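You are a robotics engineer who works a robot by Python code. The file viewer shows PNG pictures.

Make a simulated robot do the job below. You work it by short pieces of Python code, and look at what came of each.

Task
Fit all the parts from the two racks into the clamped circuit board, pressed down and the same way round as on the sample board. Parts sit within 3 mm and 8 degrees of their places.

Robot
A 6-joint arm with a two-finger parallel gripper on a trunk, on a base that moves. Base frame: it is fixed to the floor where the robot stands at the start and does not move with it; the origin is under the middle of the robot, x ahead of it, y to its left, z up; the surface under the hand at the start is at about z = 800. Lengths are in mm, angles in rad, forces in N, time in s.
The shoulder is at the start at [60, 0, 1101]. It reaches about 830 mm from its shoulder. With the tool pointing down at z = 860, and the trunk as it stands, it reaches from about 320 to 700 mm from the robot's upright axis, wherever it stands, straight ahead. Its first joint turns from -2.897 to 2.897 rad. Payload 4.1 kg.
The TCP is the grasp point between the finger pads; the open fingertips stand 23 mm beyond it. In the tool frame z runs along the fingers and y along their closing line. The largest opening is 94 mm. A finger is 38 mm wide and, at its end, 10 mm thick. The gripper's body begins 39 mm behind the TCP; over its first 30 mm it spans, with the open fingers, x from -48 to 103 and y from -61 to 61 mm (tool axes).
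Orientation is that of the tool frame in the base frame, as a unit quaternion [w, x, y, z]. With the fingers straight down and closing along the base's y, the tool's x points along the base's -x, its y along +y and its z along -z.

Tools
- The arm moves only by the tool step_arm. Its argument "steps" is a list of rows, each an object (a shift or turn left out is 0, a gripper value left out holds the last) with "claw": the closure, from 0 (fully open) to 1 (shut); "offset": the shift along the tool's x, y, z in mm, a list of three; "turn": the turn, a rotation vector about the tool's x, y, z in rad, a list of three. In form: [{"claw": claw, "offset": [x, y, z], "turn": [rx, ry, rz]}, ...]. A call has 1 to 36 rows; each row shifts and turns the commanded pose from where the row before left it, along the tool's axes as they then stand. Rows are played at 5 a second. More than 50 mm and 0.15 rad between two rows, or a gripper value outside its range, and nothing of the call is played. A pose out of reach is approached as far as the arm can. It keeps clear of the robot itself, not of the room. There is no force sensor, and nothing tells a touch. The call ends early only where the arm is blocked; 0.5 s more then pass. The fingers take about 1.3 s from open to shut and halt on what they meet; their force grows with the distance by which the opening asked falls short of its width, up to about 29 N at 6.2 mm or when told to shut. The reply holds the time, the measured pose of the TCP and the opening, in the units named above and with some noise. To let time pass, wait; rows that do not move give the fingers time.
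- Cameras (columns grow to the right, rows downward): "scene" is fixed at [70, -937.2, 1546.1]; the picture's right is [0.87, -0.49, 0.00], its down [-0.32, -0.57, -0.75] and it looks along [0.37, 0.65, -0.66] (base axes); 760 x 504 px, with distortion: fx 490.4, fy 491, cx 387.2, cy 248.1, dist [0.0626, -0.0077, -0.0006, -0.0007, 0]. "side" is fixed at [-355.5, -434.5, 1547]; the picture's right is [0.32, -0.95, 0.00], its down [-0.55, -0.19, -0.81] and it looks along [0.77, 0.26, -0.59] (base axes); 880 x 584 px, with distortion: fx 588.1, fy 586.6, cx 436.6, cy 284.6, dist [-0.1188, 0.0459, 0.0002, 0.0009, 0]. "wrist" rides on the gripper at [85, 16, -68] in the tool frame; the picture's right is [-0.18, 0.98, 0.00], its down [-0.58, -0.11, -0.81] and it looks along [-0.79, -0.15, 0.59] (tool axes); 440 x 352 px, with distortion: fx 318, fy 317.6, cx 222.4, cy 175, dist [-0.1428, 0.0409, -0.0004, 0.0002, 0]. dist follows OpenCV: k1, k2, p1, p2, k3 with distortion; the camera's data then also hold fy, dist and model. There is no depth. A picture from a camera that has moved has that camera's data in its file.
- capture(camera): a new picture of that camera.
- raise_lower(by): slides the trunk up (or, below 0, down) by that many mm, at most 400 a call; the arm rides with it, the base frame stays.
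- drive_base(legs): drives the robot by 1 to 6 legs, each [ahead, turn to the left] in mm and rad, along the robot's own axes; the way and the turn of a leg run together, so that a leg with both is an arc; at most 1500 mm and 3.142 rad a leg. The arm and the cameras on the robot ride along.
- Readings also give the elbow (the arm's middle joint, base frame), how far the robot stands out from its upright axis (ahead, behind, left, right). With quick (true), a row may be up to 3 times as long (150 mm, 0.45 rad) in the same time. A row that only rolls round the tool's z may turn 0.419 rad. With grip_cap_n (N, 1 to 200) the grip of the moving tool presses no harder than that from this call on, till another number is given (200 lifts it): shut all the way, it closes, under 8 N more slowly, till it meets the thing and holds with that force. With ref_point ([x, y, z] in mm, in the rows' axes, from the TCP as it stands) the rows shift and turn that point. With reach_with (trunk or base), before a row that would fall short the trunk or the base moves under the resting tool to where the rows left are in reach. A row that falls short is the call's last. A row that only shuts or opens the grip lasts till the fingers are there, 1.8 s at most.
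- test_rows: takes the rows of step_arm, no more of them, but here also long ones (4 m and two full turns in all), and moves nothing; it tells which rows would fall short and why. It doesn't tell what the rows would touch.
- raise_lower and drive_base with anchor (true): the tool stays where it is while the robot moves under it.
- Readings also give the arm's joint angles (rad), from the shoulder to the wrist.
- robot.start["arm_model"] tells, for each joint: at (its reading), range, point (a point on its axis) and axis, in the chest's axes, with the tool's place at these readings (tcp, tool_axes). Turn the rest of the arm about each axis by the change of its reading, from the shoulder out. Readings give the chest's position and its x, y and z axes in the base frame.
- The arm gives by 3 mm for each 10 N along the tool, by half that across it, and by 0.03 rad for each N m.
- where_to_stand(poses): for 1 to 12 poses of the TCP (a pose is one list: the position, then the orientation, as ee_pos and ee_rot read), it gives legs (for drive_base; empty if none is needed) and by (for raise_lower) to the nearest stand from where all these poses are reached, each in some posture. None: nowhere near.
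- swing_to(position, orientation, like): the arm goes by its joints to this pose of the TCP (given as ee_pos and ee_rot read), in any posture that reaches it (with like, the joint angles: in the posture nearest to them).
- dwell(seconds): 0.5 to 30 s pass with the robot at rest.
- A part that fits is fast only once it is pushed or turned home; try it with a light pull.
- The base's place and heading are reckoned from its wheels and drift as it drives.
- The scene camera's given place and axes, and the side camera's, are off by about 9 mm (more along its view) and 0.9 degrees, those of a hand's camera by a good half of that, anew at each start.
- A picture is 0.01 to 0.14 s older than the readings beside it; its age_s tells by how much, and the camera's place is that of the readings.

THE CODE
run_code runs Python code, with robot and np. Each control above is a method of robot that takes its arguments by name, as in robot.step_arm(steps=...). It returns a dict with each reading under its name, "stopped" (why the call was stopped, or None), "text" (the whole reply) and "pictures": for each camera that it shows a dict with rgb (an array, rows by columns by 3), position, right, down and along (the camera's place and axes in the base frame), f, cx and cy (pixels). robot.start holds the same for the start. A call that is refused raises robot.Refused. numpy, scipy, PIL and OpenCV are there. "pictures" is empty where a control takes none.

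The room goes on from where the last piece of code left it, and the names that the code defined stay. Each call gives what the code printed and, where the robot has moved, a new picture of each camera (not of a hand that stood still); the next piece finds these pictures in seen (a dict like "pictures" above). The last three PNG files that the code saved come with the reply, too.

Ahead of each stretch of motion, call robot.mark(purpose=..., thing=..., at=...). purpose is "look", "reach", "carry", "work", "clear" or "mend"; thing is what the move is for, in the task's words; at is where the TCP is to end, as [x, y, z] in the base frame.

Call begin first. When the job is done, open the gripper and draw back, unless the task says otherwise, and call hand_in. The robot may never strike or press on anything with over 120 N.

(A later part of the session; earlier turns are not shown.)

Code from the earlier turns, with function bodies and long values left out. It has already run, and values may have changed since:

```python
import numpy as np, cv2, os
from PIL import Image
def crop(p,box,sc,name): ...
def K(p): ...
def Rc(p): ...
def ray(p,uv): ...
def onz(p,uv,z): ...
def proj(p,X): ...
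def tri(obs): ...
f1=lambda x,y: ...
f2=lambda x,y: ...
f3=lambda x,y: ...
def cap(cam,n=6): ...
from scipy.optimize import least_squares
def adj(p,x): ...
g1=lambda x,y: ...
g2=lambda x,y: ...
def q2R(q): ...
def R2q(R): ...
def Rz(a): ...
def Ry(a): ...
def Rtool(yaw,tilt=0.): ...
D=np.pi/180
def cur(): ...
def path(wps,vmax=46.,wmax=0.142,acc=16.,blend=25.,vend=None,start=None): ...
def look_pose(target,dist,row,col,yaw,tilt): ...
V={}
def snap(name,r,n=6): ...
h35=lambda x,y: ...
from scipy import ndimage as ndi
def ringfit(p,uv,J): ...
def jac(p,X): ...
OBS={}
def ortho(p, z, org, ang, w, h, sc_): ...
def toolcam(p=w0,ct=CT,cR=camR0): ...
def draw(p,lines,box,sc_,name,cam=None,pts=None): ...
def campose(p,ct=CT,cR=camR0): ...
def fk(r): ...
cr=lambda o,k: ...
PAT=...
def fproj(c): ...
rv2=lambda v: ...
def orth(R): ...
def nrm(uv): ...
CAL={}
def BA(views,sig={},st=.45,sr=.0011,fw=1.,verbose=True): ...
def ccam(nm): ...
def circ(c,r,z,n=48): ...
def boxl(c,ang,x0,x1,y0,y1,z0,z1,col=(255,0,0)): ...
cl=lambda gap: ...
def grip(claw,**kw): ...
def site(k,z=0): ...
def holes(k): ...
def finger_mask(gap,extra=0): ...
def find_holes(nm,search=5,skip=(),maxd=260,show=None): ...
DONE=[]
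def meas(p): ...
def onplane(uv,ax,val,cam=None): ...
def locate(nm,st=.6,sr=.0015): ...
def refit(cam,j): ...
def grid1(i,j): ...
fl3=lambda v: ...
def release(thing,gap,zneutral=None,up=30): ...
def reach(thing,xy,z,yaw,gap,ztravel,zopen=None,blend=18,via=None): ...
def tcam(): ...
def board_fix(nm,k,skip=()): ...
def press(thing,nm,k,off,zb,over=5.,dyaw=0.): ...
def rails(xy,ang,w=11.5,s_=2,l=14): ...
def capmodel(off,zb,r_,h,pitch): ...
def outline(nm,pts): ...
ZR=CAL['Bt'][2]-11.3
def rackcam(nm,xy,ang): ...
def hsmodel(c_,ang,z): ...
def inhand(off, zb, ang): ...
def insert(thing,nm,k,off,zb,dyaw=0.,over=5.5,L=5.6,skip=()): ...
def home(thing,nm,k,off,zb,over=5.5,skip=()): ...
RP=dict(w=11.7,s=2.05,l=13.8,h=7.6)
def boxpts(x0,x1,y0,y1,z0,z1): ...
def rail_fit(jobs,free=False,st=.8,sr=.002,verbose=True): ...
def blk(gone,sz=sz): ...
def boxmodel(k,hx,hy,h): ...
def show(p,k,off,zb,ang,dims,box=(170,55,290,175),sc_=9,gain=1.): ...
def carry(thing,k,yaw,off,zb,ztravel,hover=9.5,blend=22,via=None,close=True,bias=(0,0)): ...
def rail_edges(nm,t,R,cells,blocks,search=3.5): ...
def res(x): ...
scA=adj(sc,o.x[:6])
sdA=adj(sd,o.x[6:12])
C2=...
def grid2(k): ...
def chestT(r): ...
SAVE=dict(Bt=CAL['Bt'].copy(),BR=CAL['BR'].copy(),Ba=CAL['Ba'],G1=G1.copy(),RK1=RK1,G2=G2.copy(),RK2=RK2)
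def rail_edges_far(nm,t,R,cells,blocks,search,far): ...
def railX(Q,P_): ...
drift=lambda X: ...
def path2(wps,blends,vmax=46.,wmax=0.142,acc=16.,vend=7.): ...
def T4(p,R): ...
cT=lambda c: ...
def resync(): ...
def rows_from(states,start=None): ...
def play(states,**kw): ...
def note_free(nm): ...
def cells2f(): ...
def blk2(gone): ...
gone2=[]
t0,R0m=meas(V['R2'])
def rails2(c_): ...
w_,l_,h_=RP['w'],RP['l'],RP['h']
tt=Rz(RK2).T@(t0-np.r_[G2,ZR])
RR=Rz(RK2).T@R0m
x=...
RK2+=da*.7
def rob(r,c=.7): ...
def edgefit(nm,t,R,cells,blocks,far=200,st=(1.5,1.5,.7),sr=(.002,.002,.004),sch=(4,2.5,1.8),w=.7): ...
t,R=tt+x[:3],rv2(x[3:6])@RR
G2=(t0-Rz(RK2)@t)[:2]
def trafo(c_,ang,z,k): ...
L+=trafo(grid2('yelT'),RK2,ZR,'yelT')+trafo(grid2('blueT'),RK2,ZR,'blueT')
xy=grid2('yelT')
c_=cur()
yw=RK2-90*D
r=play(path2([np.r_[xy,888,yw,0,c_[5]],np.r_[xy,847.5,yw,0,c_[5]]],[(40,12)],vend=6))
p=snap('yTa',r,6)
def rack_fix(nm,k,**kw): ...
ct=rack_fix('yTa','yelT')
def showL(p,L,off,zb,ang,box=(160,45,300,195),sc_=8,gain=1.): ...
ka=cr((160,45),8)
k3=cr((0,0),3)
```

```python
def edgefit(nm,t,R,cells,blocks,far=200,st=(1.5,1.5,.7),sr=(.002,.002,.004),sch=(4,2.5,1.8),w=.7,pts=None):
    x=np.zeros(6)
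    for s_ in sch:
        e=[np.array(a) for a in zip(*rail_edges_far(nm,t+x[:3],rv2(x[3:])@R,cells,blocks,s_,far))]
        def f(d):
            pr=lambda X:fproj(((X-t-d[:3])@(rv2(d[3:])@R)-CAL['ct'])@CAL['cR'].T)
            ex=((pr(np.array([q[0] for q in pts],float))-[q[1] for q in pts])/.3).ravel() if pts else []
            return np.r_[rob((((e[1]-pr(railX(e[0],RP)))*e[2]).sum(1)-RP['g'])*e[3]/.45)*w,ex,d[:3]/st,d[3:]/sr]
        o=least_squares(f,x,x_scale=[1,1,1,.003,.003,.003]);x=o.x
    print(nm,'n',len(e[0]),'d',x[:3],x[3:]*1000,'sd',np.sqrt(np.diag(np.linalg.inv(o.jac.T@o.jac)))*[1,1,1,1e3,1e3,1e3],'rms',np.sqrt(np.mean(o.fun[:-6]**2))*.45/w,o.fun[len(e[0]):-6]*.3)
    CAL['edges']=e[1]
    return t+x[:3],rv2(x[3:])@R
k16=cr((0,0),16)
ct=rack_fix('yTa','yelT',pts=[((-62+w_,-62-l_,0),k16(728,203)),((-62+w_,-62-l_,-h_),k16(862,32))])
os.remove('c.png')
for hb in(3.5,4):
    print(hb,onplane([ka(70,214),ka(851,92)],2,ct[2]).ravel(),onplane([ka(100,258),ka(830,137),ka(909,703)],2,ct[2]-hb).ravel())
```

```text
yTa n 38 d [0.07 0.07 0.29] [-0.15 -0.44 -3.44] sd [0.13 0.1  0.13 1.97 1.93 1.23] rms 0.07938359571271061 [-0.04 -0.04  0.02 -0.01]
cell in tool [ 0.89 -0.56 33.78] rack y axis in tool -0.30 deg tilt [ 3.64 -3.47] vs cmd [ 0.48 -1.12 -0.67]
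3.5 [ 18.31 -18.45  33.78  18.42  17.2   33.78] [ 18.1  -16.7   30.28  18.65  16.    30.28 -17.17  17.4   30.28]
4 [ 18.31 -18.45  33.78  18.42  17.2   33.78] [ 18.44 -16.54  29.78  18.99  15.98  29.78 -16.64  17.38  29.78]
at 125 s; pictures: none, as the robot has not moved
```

```python
def via_between(a,b,z,claw):
    v=np.array([530.,-215.]);l1=np.linalg.norm(v-a[:2]);l2=np.linalg.norm(b[:2]-v)
    return np.r_[v,z,a[3]+(b[3]-a[3])*l1/(l1+l2),0,claw]
def carry2(thing,k,yaw,off,zb,ztravel,hover=9.5,bias=(0,0),zlift=None,close=True):
    if close:grip(1.)
    tp=site(k)-Rtool(yaw)@np.array([off[0],off[1],zb]);robot.mark(purpose='carry',thing=thing,at=fl3(tp));tp[:2]+=bias
    c=cur();a=c.copy();a[2]=zlift or ztravel;b=np.r_[tp[:2],ztravel,yaw,0,1];e=np.r_[tp[:2],tp[2]+hover,yaw,0,1]
    st=path2([a,via_between(a,b,ztravel,1),b,e],[(14,40),220,(40,12)])
    tr=robot.test_rows(steps=rows_from(st[:36]))['text']
    if 'every row' not in tr: print(tr);raise RuntimeError('reach')
    return play(st)
def reach2(thing,xy,z,yaw,gap,ztravel,zarr=None):
    c=cur();robot.mark(purpose='reach',thing=thing,at=fl3([xy[0],xy[1],z]))
    a=c.copy();a[2]=ztravel;b=np.r_[xy,zarr or ztravel,yaw,0,cl(gap)];e=np.r_[xy,z,yaw,0,cl(gap)]
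    st=path2([a,via_between(a,b,ztravel,cl(gap)),b,e],[(12,40),220,(40,12)],vend=6)
    k=np.argmax(np.linalg.norm(st[:,:2]-c[:2],axis=1)>30);st[:k,5]=c[5];st[k:,5]=cl(gap)
    tr=robot.test_rows(steps=rows_from(st[:36]))['text']
    if 'every row' not in tr: print(tr);raise RuntimeError('reach')
    return play(st)
off=(.85,-.1);zb=33.7
r=carry2('yellow transformer','yelT',CAL['Ba']-90*D,off,zb,910,hover=11.5)
p=snap('yTc',r,6);note_free('yTc')
find_holes('yTc',search=9)
draw(ccam('yTc'),[],(0,0,440,250),3.5,'b.png',pts=np.concatenate([holes(k) for k in('yelT','bkM','hsB','blueT')]))
showL(p,trafo((0,0),0,0,'yelT'),off,zb,90*D,gain=1.5)
```

```text
t 126.0 rows 1 pos [380.3, -690.9, 846.1] err [-1.57  0.18 -1.4 ] roterr(mrad) [ 4.61  3.84 -0.12] gap 32.5 stopped None chest z 1100.0
t 131.5 rows 25 pos [498.7, 171.9, 868.2] err [-0.59  0.23 -1.38] roterr(mrad) [-2.83  0.1   2.02] gap 32.5 stopped None chest z 1100.0
yTc holes 3 of 3 shift px [-0.08 -1.82] ['hsB1', 'yelT1', 'yelT3']
at 131 s; pictures: scene, wrist, side, b.png, a.png
```

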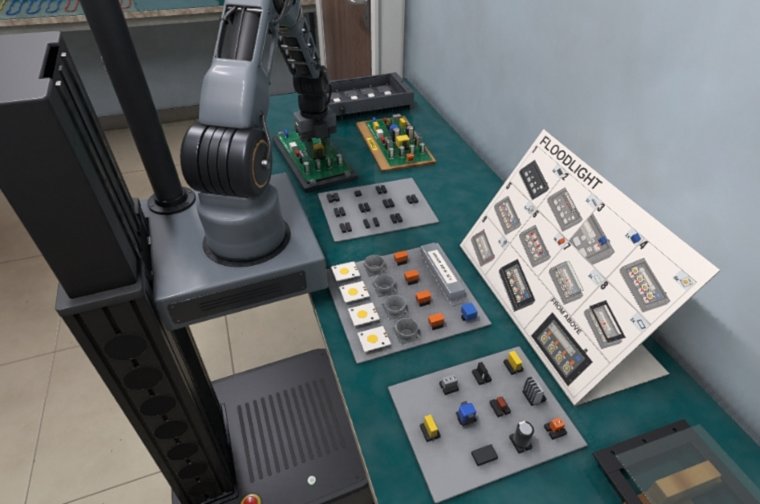

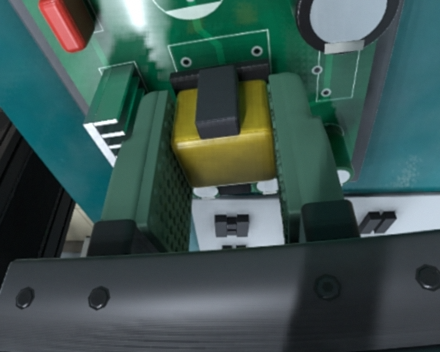

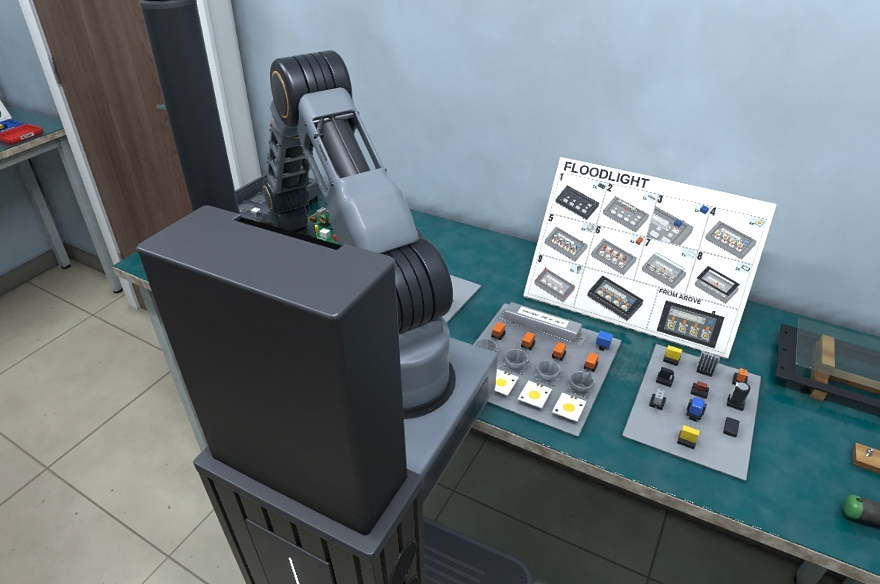

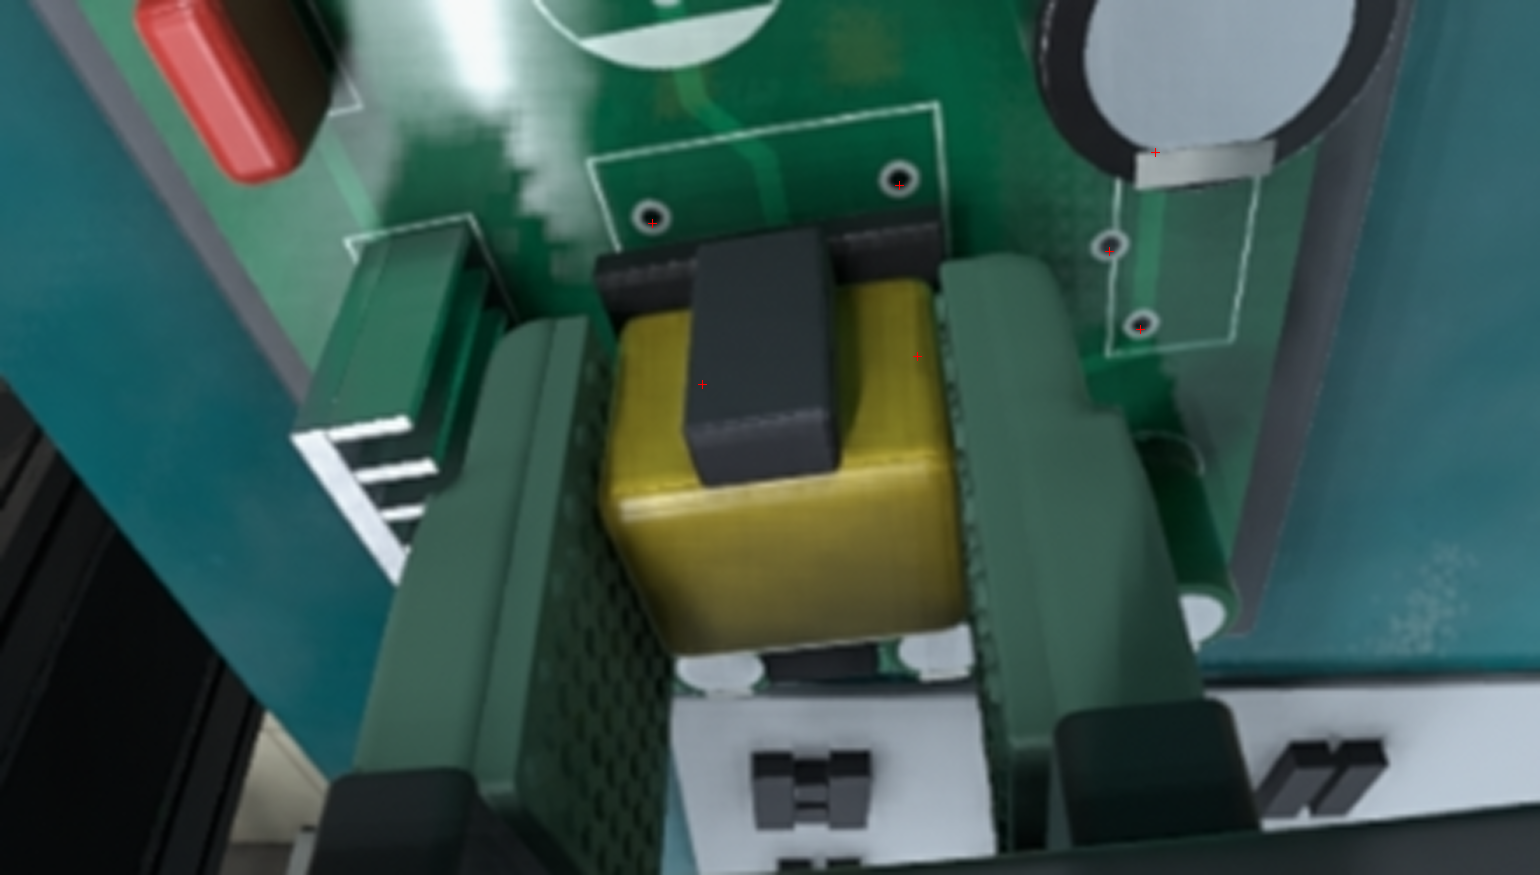

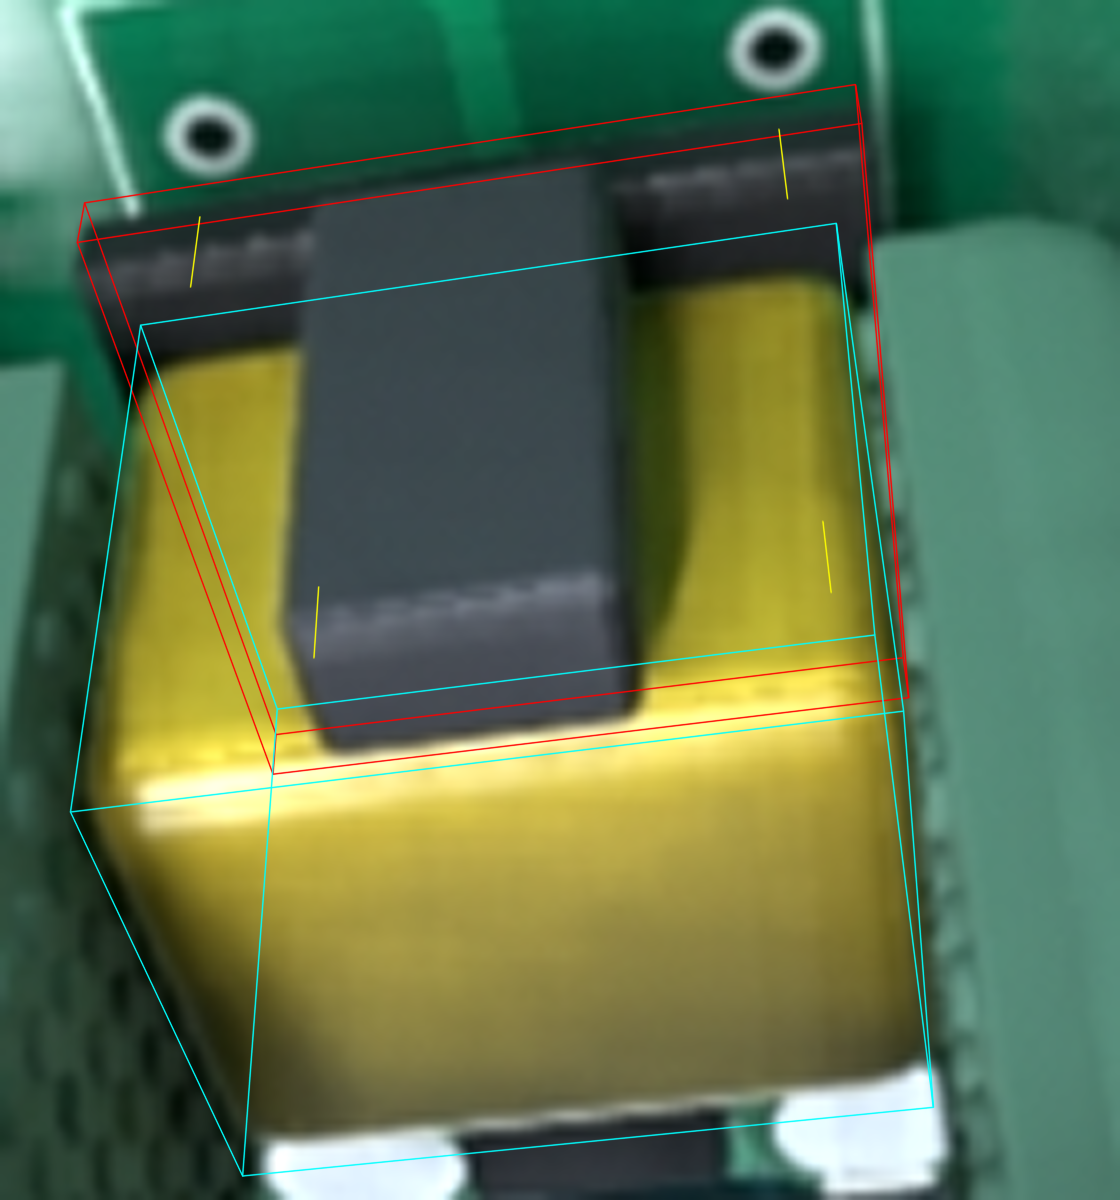

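```python
OUT={'yelT':(-19,19,21),'hsA':(-4,11.75,17),'hsB':(-4,11.75,17),'red':(-5.5,5.5,11),'white':(-9,9,11.5),'yN':(-6.5,6.5,14),'yF':(-6.5,6.5,14),'disc':(-4.5,4.5,11),'fuse':(-5.5,5.5,10),'tor':(-10,10,14),'blueT':(-14,14,15),'bridge':(-5,5,13),'gray':(-13,13,7.5),'orange':(-9,9,7.5)}
CIR={'gA':9,'gB':9,'gC':9,'gD':9,'bkM':13.5,'bkF':13.5}
BODY={'yelT':(-18,18,20,33),'hsA':(-7,11,16,32),'hsB':(-7,11,16,32),'red':(-4.5,4.5,10,16),'white':(-8,8,10.5,16),'yN':(-5.5,5.5,13,22),'yF':(-5.5,5.5,13,22),'disc':(-3.5,3.5,10,22),'fuse':(-4.5,4.5,9,14),'tor':(-9,9,13,32),'blueT':(-13,13,14,25),'bridge':(-4,4,12,21),'gray':(-12,12,6.5,18),'orange':(-8,8,6.5,18)}
def bodypts(k):
    if k in CIR: return np.r_[circ(CAL['S'][k],CIR[k]-1,0,16),circ(CAL['S'][k],CIR[k]-1,26 if CIR[k]<10 else 36,16)]
    a,b,y,h=BODY[k];S_=CAL['S'][k];return boxpts(S_[0]+a,S_[0]+b,S_[1]-y,S_[1]+y,0,h)
def silk():
    F=[]
    for k,(a,b,y) in OUT.items():
        S_=CAL['S'][k]
        for j,(x_,sg) in enumerate(((a,-1),(b,1))):
            for yy in np.arange(-y+2,y-1.9,1.5):
                if k in('hsA','hsB') and j==0 and abs(yy)<4: continue
                if k=='bridge' and yy>8: continue
                F.append((k,j,[S_[0]+x_,S_[1]+yy,0],[1,0,0]))
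        for j,yy in enumerate((-y,y)):
            if k=='bridge' and j==1: continue
            for x_ in np.arange(a+2,b-1.9,1.5):F.append((k,2+j,[S_[0]+x_,S_[1]+yy,0],[0,1,0]))
    for k,r_ in CIR.items():
        S_=CAL['S'][k]
        for an in np.arange(-22,203,90/r_)*D:F.append((k,0,[S_[0]+r_*np.cos(an),S_[1]+r_*np.sin(an),0],[np.cos(an),np.sin(an),0]))
    return F
def silk_obs(nm,t,R,done,held=None,search=2.5,Bt=None,BR=None,far=210):
    Bt=CAL['Bt'] if Bt is None else Bt;BR=CAL['BR'] if BR is None else BR
    p=V[nm];img=(p['f32'][...,0]*.6+p['f32'][...,2]*.4).astype(np.float32)
    cam=lambda X:((X@BR.T+Bt-t)@R-CAL['ct'])@CAL['cR'].T
    occ=finger_mask(p['r']['finger_gap'])
    for k in done:
        c=cam(bodypts(k));m=(c[:,2]>15)&(np.hypot(c[:,0],c[:,1])<1.6*c[:,2])
        if m.sum()>2: cv2.fillConvexPoly(occ,cv2.convexHull(np.round(fproj(c[m])).astype(np.int32)),1)
    if held is not None: cv2.fillConvexPoly(occ,cv2.convexHull(np.round(proj(tcam(),held)).astype(np.int32)),1)
    occ=cv2.dilate(occ,np.ones((5,5),np.uint8));out=[]
    F=silk();X=np.array([f[2] for f in F],float);N=np.array([f[3] for f in F],float);c=cam(X)
    U=fproj(c);Tn=fproj(cam(X+.5*np.c_[-N[:,1],N[:,0],N[:,2]]))-U
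    for i,f in enumerate(F):
        u=U[i]
        if c[i,2]<20 or np.hypot(*c[i,:2])>1.1*c[i,2] or np.linalg.norm(c[i])>far or not(4<u[0]<435 and 4<u[1]<347) or occ[int(round(u[1])),int(round(u[0]))]:continue
        tg=Tn[i]/np.linalg.norm(Tn[i]);n=np.array([-tg[1],tg[0]]);ss=np.arange(-search-2.5,search+2.51,.1)
        pf=np.mean([cv2.remap(img,(u[0]+ss*n[0]+q*tg[0]).astype(np.float32)[None],(u[1]+ss*n[1]+q*tg[1]).astype(np.float32)[None],cv2.INTER_CUBIC)[0] for q in(-1,0,1)],0)
        rd=-ndi.gaussian_filter1d(pf,8,order=2)[25:-25]*100;k=rd.argmax()
        if 0<k<len(rd)-1 and rd[k]>7 and pf[k+25]-max(pf[k+5],pf[k+45])>12 and pf[k+25]<250: out.append((X[i],u+n*ss[25+k],n,i))
    return out,F
# check the outline sizes against the first two pictures
acc_={}
for nm in'AB':
    t,R=CAL['pose'][nm];o_,F=silk_obs(nm,t,R,[],Bt=SAVE['Bt'],BR=SAVE['BR'],far=260);c=ccam(nm)
    for X,u,n,i in o_:
        Y=(onz(c,u,SAVE['Bt'][2])[0]-SAVE['Bt'])@SAVE['BR'];acc_.setdefault(F[i][:2],[]).append((Y-X)@F[i][3])
print({k:[round(float(np.median(v)),2) for kk_,v in acc_.items() if kk_[0]==k] for k in list(OUT)+list(CIR)})
print('pre',onplane([ka(700,158.5)],2,30).ravel(),onplane([ka(290,607),ka(580,571)],2,3.4).ravel(),onplane([ka(320,740),ka(610,706)],2,3.4).ravel(),onplane([ka(600,1108)],2,1.5).ravel())
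print('now',onplane([ka(713,174.6)],2,30).ravel(),onplane([ka(310,620),ka(600,585)],2,3.4).ravel(),onplane([ka(335,752),ka(628,717)],2,3.4).ravel(),onplane([ka(615,1114)],2,1.5).ravel())
```

```text
{'yelT': [0.03, -0.13, 0.12, -0.17], 'hsA': [0.08, 0.0, 0.05, -0.16], 'hsB': [0.04, 0.08, 0.06, -0.26], 'red': [0.15, -0.16, 0.11, -0.08], 'white': [0.1, -0.21, 0.06, -0.18], 'yN': [0.15, -0.1, 0.16, -0.11], 'yF': [0.26, -0.08, 0.0, -0.13], 'disc': [0.15, -0.16, 0.16, -0.17], 'fuse': [0.22, -0.25, 0.11, -0.18], 'tor': [0.05, -0.19, 0.12, -0.11], 'blueT': [0.08, -0.23, 0.06, -0.29], 'bridge': [0.2, -0.3, 0.0], 'gray': [0.05, -0.27, 0.06, -0.07], 'orange': [0.1, -0.21, 0.11, -0.13], 'gA': [-0.2], 'gB': [-0.17], 'gC': [-0.26], 'gD': [-0.27], 'bkM': [-0.17], 'bkF': [-0.16]}
pre [18.67 10.37 30.  ] [20.38 -5.86  3.4  20.28  4.88  3.4 ] [13.24 -6.42  3.4  13.14  4.93  3.4 ] [-10.74   0.99   1.5 ]
now [17.76 10.82 30.  ] [19.61 -5.29  3.4  19.47  5.49  3.4 ] [12.47 -6.    3.4  12.42  5.53  3.4 ] [-11.33   1.59   1.5 ]
at 131 s; pictures: none, as the robot has not moved
```

```python
OUT={k:(a+.12,b-.17,y-.14) for k,(a,b,y) in OUT.items()};CIR={k:v-.2 for k,v in CIR.items()}
def locate(nm,st=.9,sr=.0018,held=None,done=None):
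    p=V[nm];t0,R0_=meas(p);ks=list(OBS.get(nm,{}));X=np.array([holes(k[:-1])[int(k[-1])] for k in ks]).reshape(-1,3);U=np.array([OBS[nm][k] for k in ks]).reshape(-1,2)
    d=np.zeros(6);held=HELD.get('pts') if held is None else held;so=[]
    for it,sch in enumerate((0,2.5 if ks else 4.5,1.5)):
        if sch: so,_=silk_obs(nm,t0+d[:3],rv2(d[3:])@R0_,DONE if done is None else done,held,sch)
        Xs=np.array([o[0] for o in so]).reshape(-1,3)@CAL['BR'].T+CAL['Bt'];Us=np.array([o[1] for o in so]).reshape(-1,2);Ns=np.array([o[2] for o in so]).reshape(-1,2)
        def f(d):
            R=rv2(d[3:])@R0_;pr=lambda X:fproj(((X-t0-d[:3])@R-CAL['ct'])@CAL['cR'].T)
            return np.r_[rob(((pr(X)-U)/.1).ravel(),2),rob(((pr(Xs)-Us)*Ns).sum(1)/.2,1.)*.5,d[:3]/st,d[3:]/sr]
        o=least_squares(f,d,x_scale=[1,1,1,.003,.003,.003]);d=o.x
    CAL['pose'][nm]=(t0+d[:3],rv2(d[3:])@R0_);sd_=np.sqrt(np.diag(np.linalg.inv(o.jac.T@o.jac)));CAL['silk']=Us
    print(nm,'located',CAL['pose'][nm][0],'d',d[:3],d[3:]*1000,'holes rms %.2f'%(np.sqrt(np.mean(o.fun[:2*len(ks)]**2))*.1 if ks else 0),'silk n',len(so),'rms %.2f'%(np.sqrt(np.mean(o.fun[2*len(ks):-6]**2))*.4 if so else 0),'sd',sd_[:3],'vs cmd',CAL['pose'][nm][0]-p['cmd'][:3])
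    return CAL['pose'][nm]
HELD={}
def hold(k,off,zb,ang):
    a,b,y,h=BODY[k] if k in BODY else (-CIR[k]+1,CIR[k]-1,CIR[k]-1,36)
    HELD['pts']=inhand(off,zb,ang)([(boxpts(a,b,-y,y,0,h),0)])[0][0]
def board_fix(nm,k,skip=(),pic=True):
    CAL['pose'].pop(nm,None);find_holes(nm,skip=skip,search=6);t,R=locate(nm);sv=R.T@(site(k)-t);ax=R.T@CAL['BR'][:,1]
    print('site in tool',sv,'board y axis angle in tool %.2f deg'%(np.arctan(ax[1]/ax[0])/D),'tilt mrad',1000*(R.T@CAL['BR'][:,2])[:2])
    if pic:
        im=draw(ccam(nm),[],(0,0,440,250),2.5,None)
        for u in CAL['silk']:cv2.circle(im,tuple(int(v) for v in (u+.5)*2.5),1,(255,0,0),-1)
        for u in OBS[nm].values():cv2.circle(im,tuple(int(v) for v in (u+.5)*2.5),2,(255,255,0),-1)
        Image.fromarray(im).save('c.png')
    return sv
off=(-.25,-.08);zb=34.0;hold('yelT',off,zb,90*D)
sv=board_fix('yTc','yelT')
```

```text
yTc holes 3 of 3 shift px [-0.08 -1.82] ['hsB1', 'yelT1', 'yelT3']
yTc located [498.93 170.92 868.98] d [-0.13 -0.73 -0.01] [-0.78  0.1  -2.4 ] holes rms 0.07 silk n 60 rms 0.22 sd [0.07 0.09 0.1 ] vs cmd [-0.35 -0.75 -0.6 ]
site in tool [ 1.75  0.18 44.6 ] board y axis angle in tool 0.05 deg tilt mrad [-2.41  0.4 ]
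at 131 s; pictures: c.png
```

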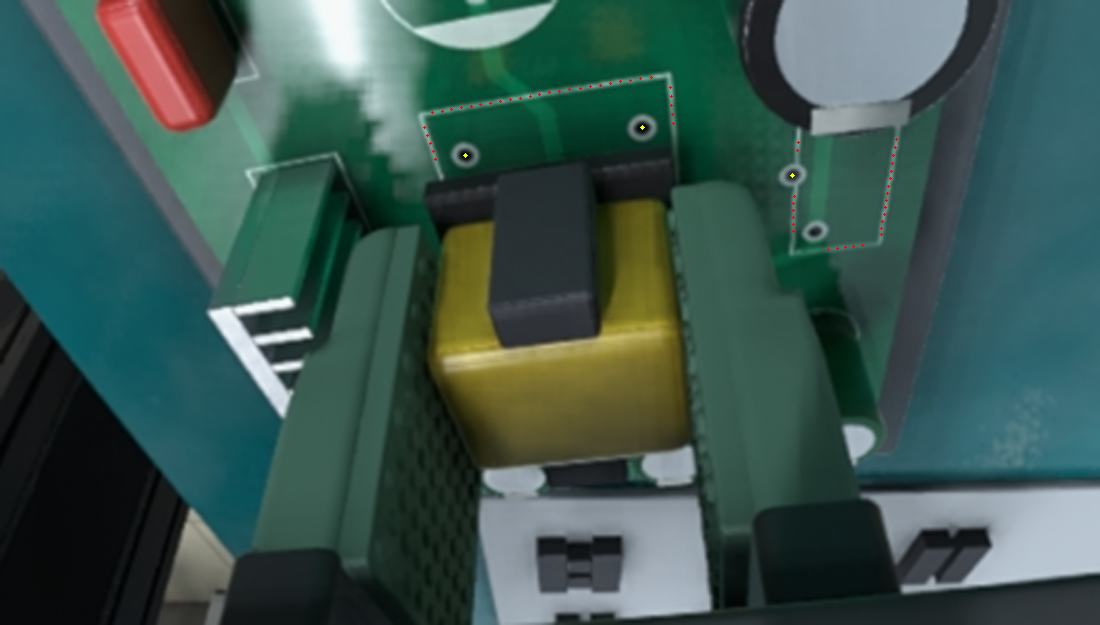

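```python
def align(thing,nm,k,off,zb,h=7.8,dyaw=0.):
    t,R=CAL['pose'][nm];d=site(k)-(t+R@np.array([off[0],off[1],zb]));c=cur();robot.mark(purpose='carry',thing=thing,at=fl3(t+d))
    n=c.copy();n[:3]+=d;n[2]=min(c[2],n[2]+h);n[3]+=dyaw;print('align',d)
    r=play([n]);p=snap(nm+'h',r,4);sv=board_fix(nm+'h',k,pic=False);print('offset',sv[:2]-off,'height',sv[2]-zb);return nm+'h'
nm=align('yellow transformer','yTc','yelT',off,zb)
p,sv=insert('yellow transformer',nm,'yelT',off,zb,over=6.5)
showL(p,trafo((0,0),0,0,'yelT'),off,zb,90*D,gain=1.5,sc_=6)
```

```text
align [  0.41   1.94 -10.6 ]
t 132.1 rows 1 pos [498.3, 172.8, 866.8] err [-1.4  -0.81  0.03] roterr(mrad) [-1.47 -1.36  2.02] gap 32.5 stopped None chest z 1100.0
yTch holes 1 of 1 shift px [ 0.07 -0.  ] ['hsB1']
yTch located [499.06 172.82 865.93] d [ 0.09 -0.51 -0.87] [-0.44 -0.39 -2.46] holes rms 0.08 silk n 50 rms 0.17 sd [0.08 0.11 0.15] vs cmd [-0.64 -0.79 -0.84]
site in tool [-0.22  0.14 41.56] board y axis angle in tool 0.03 deg tilt mrad [-1.18  1.87]
offset [0.03 0.22] height 7.555520788478603
correction [ 0.23 -0.   -7.56]
t 133.0 rows 3 pos [498.9, 173.3, 858.9] err [-1.03 -0.31 -2.72] roterr(mrad) [-2.83  0.1   2.02] gap 32.5 stopped None chest z 1100.0
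yTch1 holes 2 of 3 shift px [ 0.03 -2.86] ['bkM0', 'hsB1']
yTch1 located [499.53 172.45 860.16] d [-0.25 -0.8   0.52] [-1.29 -0.54 -1.49] holes rms 0.09 silk n 45 rms 0.16 sd [0.06 0.07 0.11] vs cmd [-0.41 -1.16 -1.46]
site in tool [ 0.16 -0.26 35.78] board y axis angle in tool 0.06 deg tilt mrad [-2.74 -0.34]
height over seat 1.78 offset [ 0.41 -0.18]
t 133.7 rows 3 pos [498.7, 172.2, 856.7] err [-1.23 -1.41  3.98] roterr(mrad) [1.47 1.36 2.02] gap 32.5 stopped None chest z 1100.5
yTch2 holes 3 of 3 shift px [-1.91 -0.  ] ['bkM0', 'hsB1', 'orange0']
yTch2 located [499.24 172.04 857.61] d [ 0.65 -0.2  -0.06] [-0.98 -1.51  0.16] holes rms 0.09 silk n 46 rms 0.18 sd [0.05 0.05 0.09] vs cmd [-0.69 -1.57  4.89]
site in tool [ 0.47 -0.03 33.23] board y axis angle in tool 0.13 deg tilt mrad [0.74 0.16]
height over seat -0.77 offset [0.72 0.05]
at 134 s; pictures: scene, wrist, side, c.png, a.png
```

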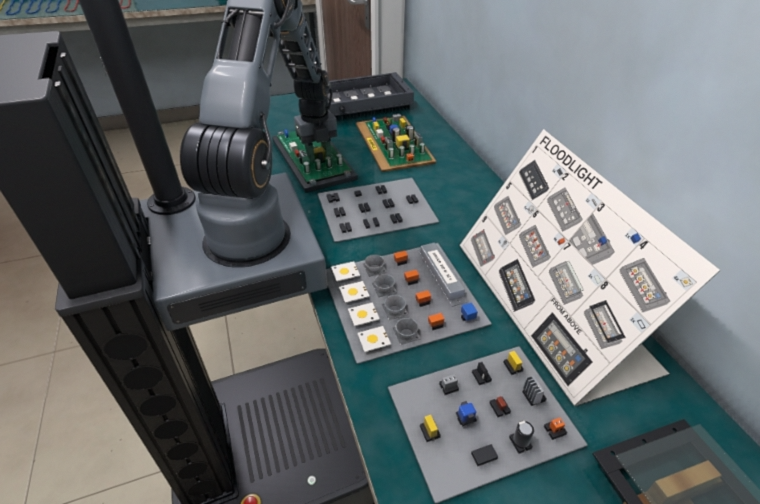

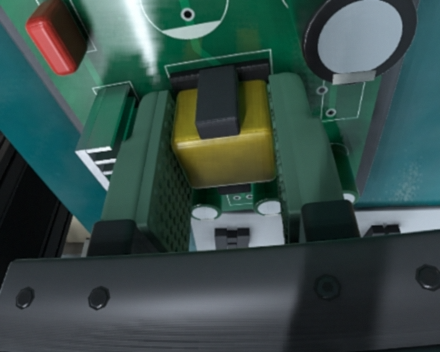

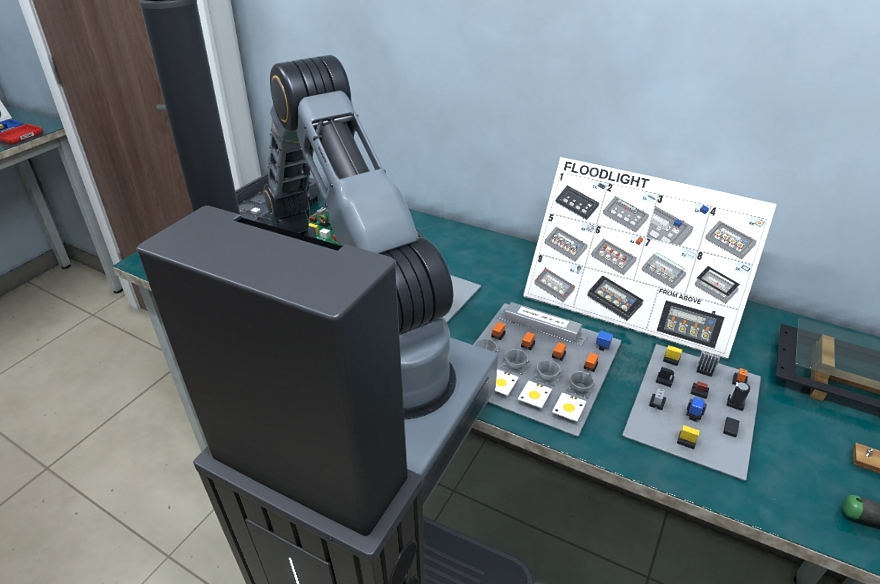

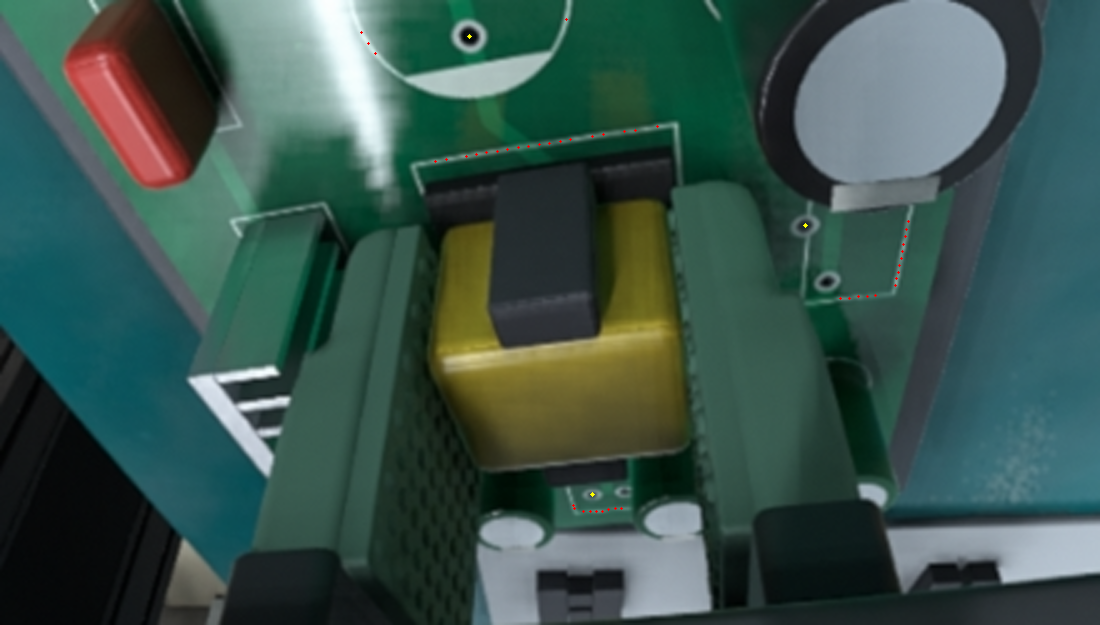

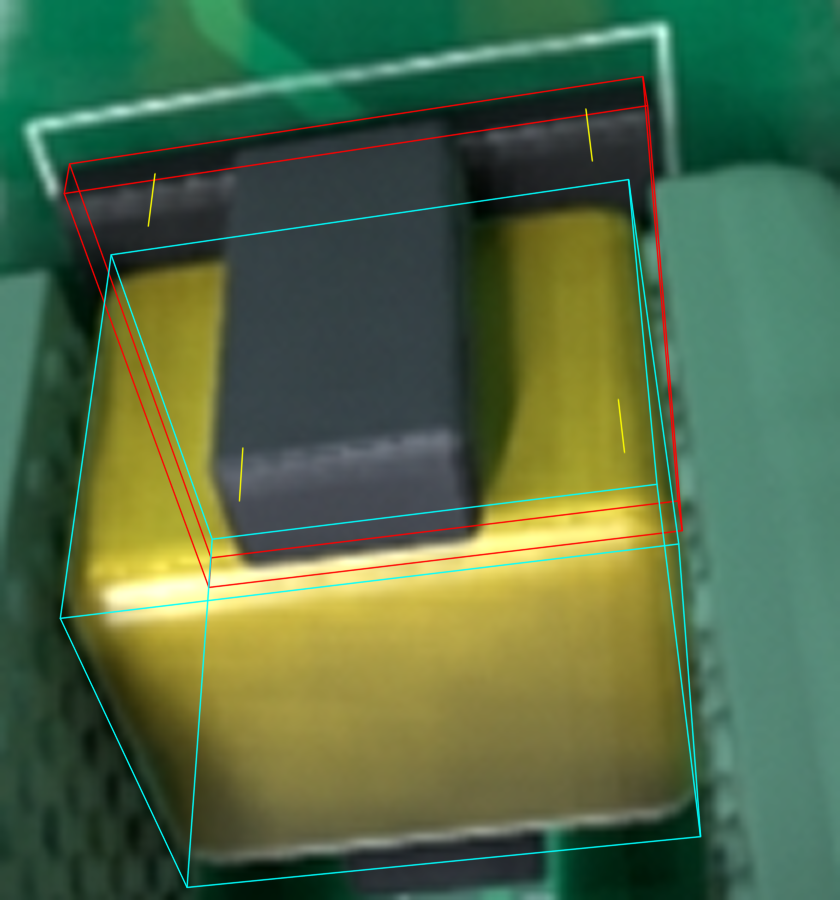

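```python
print('frame',tri([(scA,(594,454)),(sdA,(776,381))]),tri([(scA,(686,420)),(sdA,(782,325))]),tri([(scA,(700,426)),(sdA,(799,320))]))
r=release('yellow transformer',38,CAL['neutral']-.2);DONE.append('yelT');gone2.append('yelT');HELD.clear()
resync()
xy=grid2('orange')+(Rz(RK2)@[0,-4,0])[:2]
r=reach2('orange terminal block',xy+[0,.5],843.5,RK2+90*D,28,903)
p=snap('oa',r,6);note_free('oa')
ct=rack_fix('oa','orange')
show(p,'orange',ct[:2],ct[2],-90*D,(8,6.5,18),gain=1.3)
```

```text
frame (array([ 519.94, -777.57,  816.2 ]), [array([-0.5,  3. ]), array([-1.1, -2.1])]) (array([ 682.72, -807.64,  823.51]), [array([-0.2,  0.9]), array([-0.3, -0.6])]) (array([ 666.47, -827.93,  853.74]), [array([-0.1,  0.8]), array([-0.2, -0.5])])
t 134.6 rows 2 pos [498.6, 173.5, 857.9] err [-1.33 -0.11 -1.12] roterr(mrad) [1.47 1.36 2.02] gap 37.5 stopped None chest z 1101.4
resync [-0.09 -0.27 -0.33] [0.38 0.64 0.55] shift now [-0.23 -0.26 -0.25] rms 0.6788023729630186
t 140.6 rows 28 pos [502.1, -716.5, 841.9] err [-1.02  0.36 -1.6 ] roterr(mrad) [ 6.15  5.12 -2.94] gap 27.5 stopped None chest z 1101.4
oa n 51 d [ 0.64 -0.67 -0.47] [ 0.02  0.38 -1.29] sd [0.21 0.23 0.32 1.71 1.73 2.09] rms 0.1114613160975429 []
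cell in tool [-4.64 -0.58 29.31] rack y axis in tool -0.14 deg tilt [-3.21  6.51] vs cmd [-0.52 -1.14 -1.14]
at 141 s; pictures: scene, wrist, side, c.png, a.png, b.png
```

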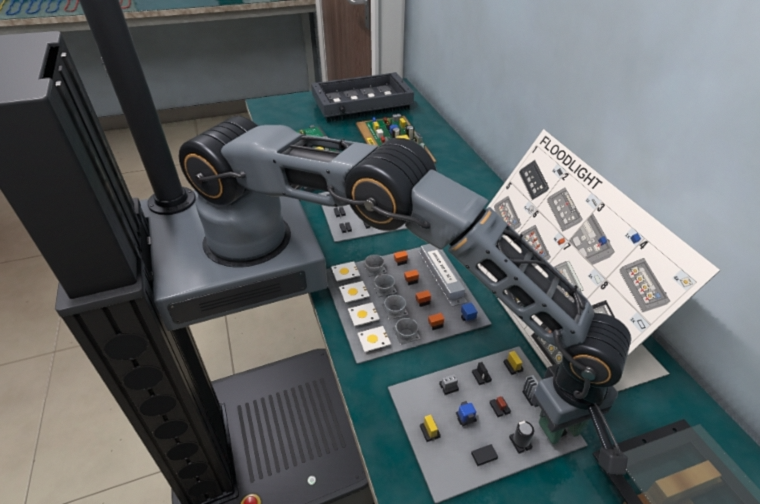

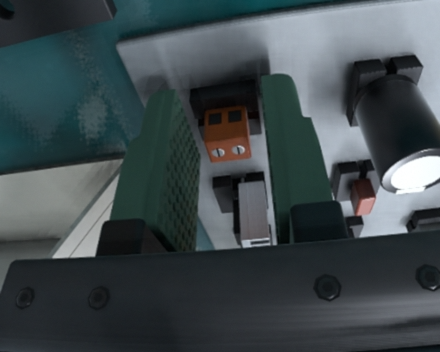

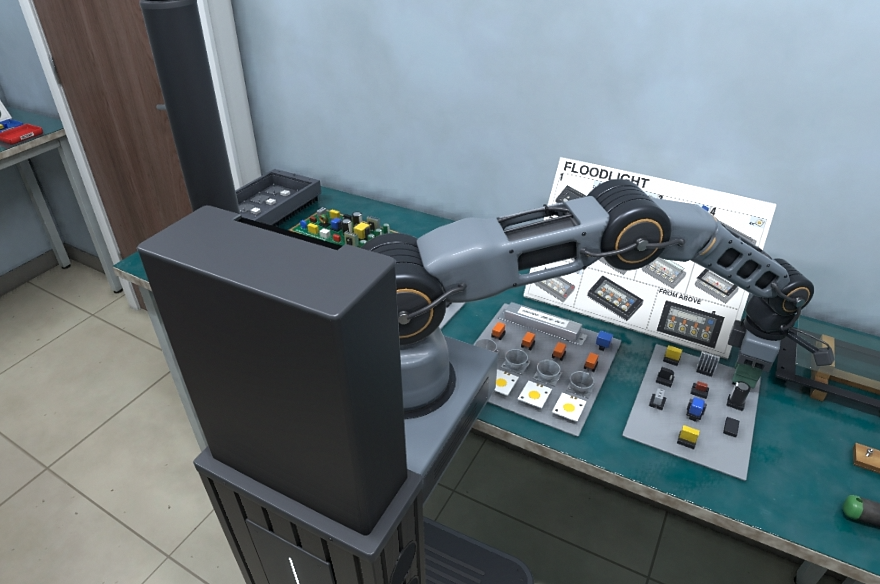

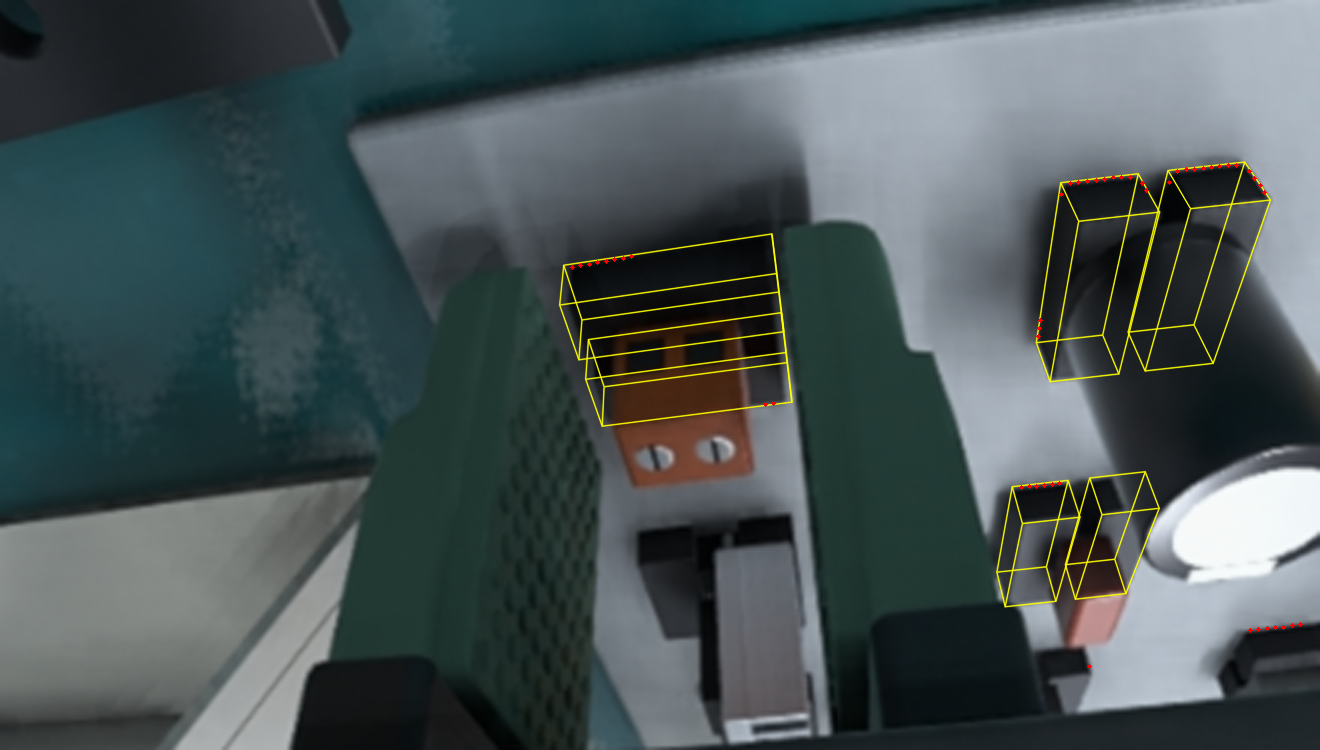

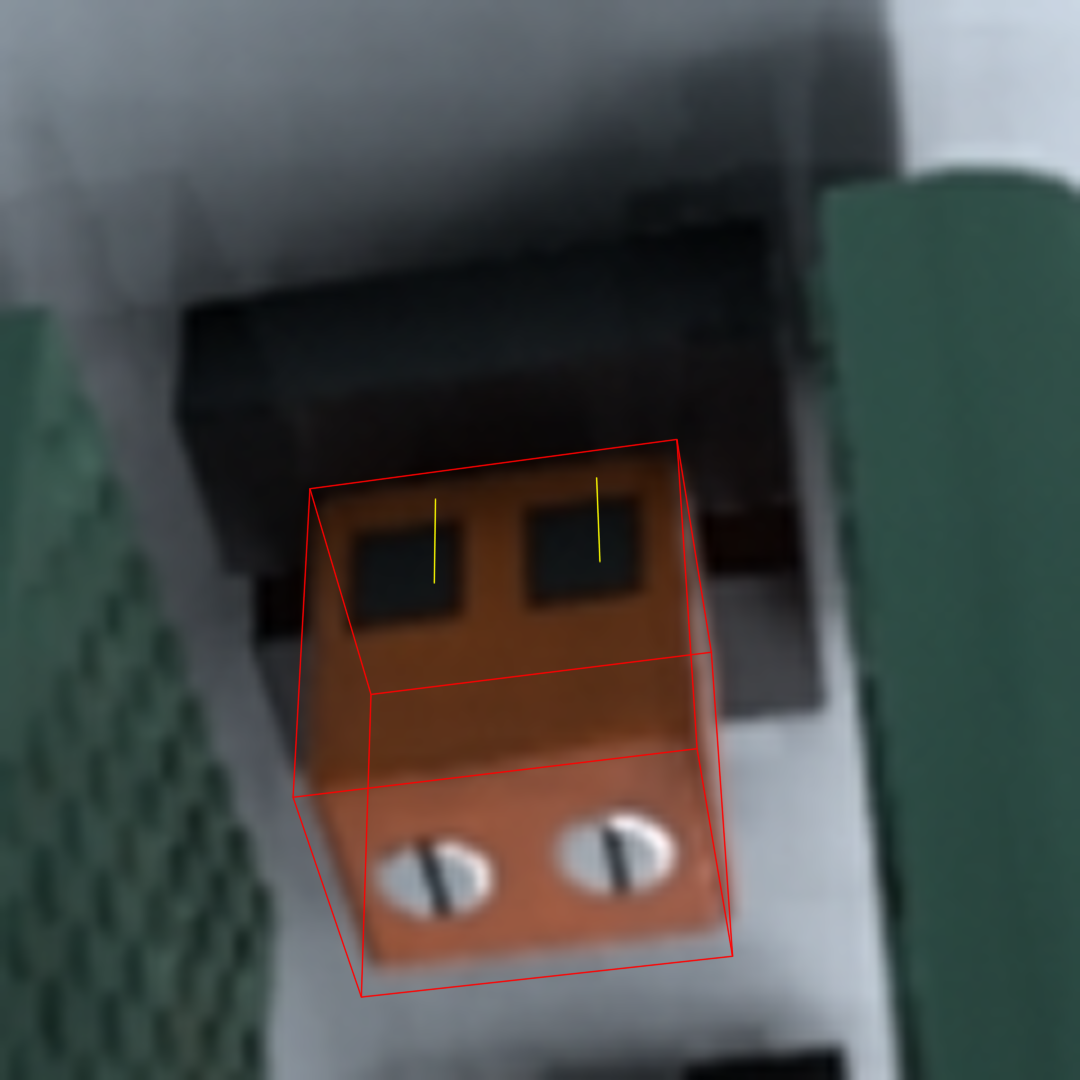

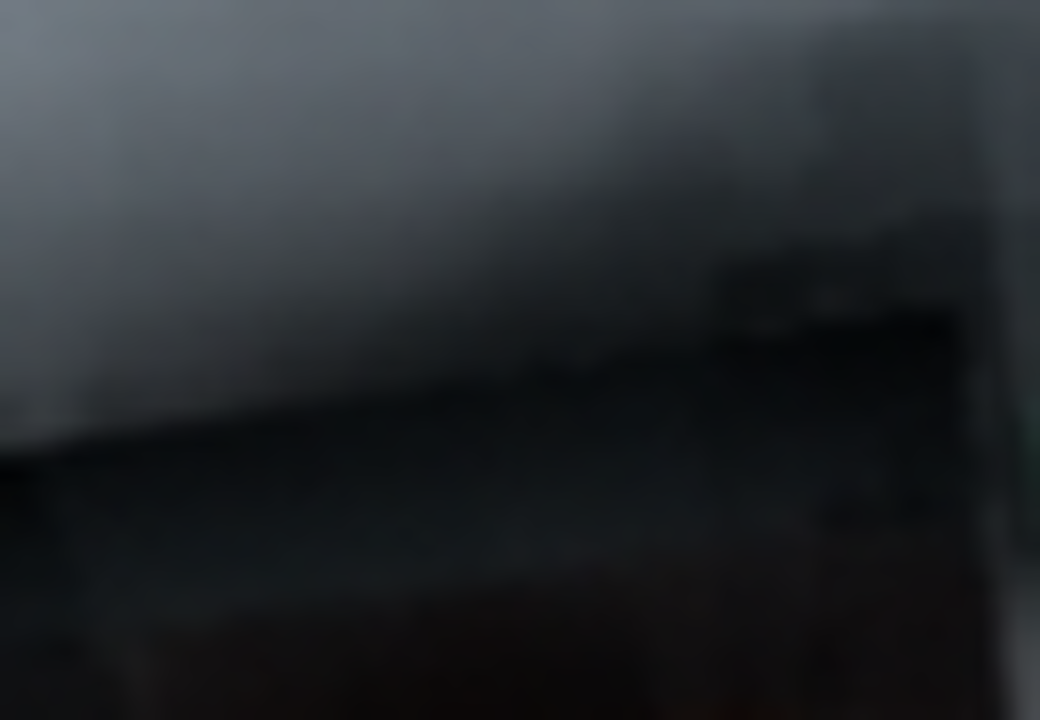

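```python
def close_fix(nm,k,**kw):
    r=grip(1.);p=snap(nm,r,5);return rack_fix(nm,k,**kw)
ct2=close_fix('ob','orange')
print(ct,ct2)
off=(float(ct2[0]),-.1);zb=float(ct2[2])-.25
r=carry2('orange terminal block','orange',CAL['Ba']+90*D,off,zb,900,close=False,bias=(.4,.7))
p=snap('oc',r,6);note_free('oc');hold('orange',off,zb,-90*D)
sv=board_fix('oc','orange')
show(p,'orange',off,zb,-90*D,(7.7,6,17),gain=1.3)
Image.fromarray(np.hstack([draw(V[n],[],(200,95,260,170),9,None) for n in('oa','ob','oc')])).save('b.png')
```

```text
t 141.3 rows 1 pos [502.1, -716.5, 842.2] err [-1.02  0.36 -1.3 ] roterr(mrad) [ 3.07  2.56 -0.12] gap 14.9 stopped None chest z 1101.4
ob n 58 d [ 0.61 -0.51 -0.21] [ 0.13  0.22 -0.98] sd [0.2  0.2  0.31 1.64 1.76 2.16] rms 0.20889080779024438 []
cell in tool [-4.62 -0.42 29.51] rack y axis in tool -0.02 deg tilt [-1.05  2.7 ] vs cmd [-0.45 -1.08 -0.93]
[-4.64 -0.58 29.31] [-4.62 -0.42 29.51]
t 146.5 rows 24 pos [491.3, 97.9, 861.4] err [-0.67 -0.11 -1.75] roterr(mrad) [ 1.36 -1.47  2.02] gap 14.9 stopped None chest z 1101.4
no holes
oc located [491.15  98.34 861.62] d [-0.03 -0.39 -0.31] [-0.05 -0.    0.01] holes rms 0.00 silk n 8 rms 0.06 sd [0.9  0.56 0.71] vs cmd [-0.82  0.33 -1.53]
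site in tool [-3.57 -0.56 37.23] board y axis angle in tool 0.15 deg tilt mrad [-1.84 -1.26]
at 147 s; pictures: scene, wrist, side, c.png, a.png, b.png
```

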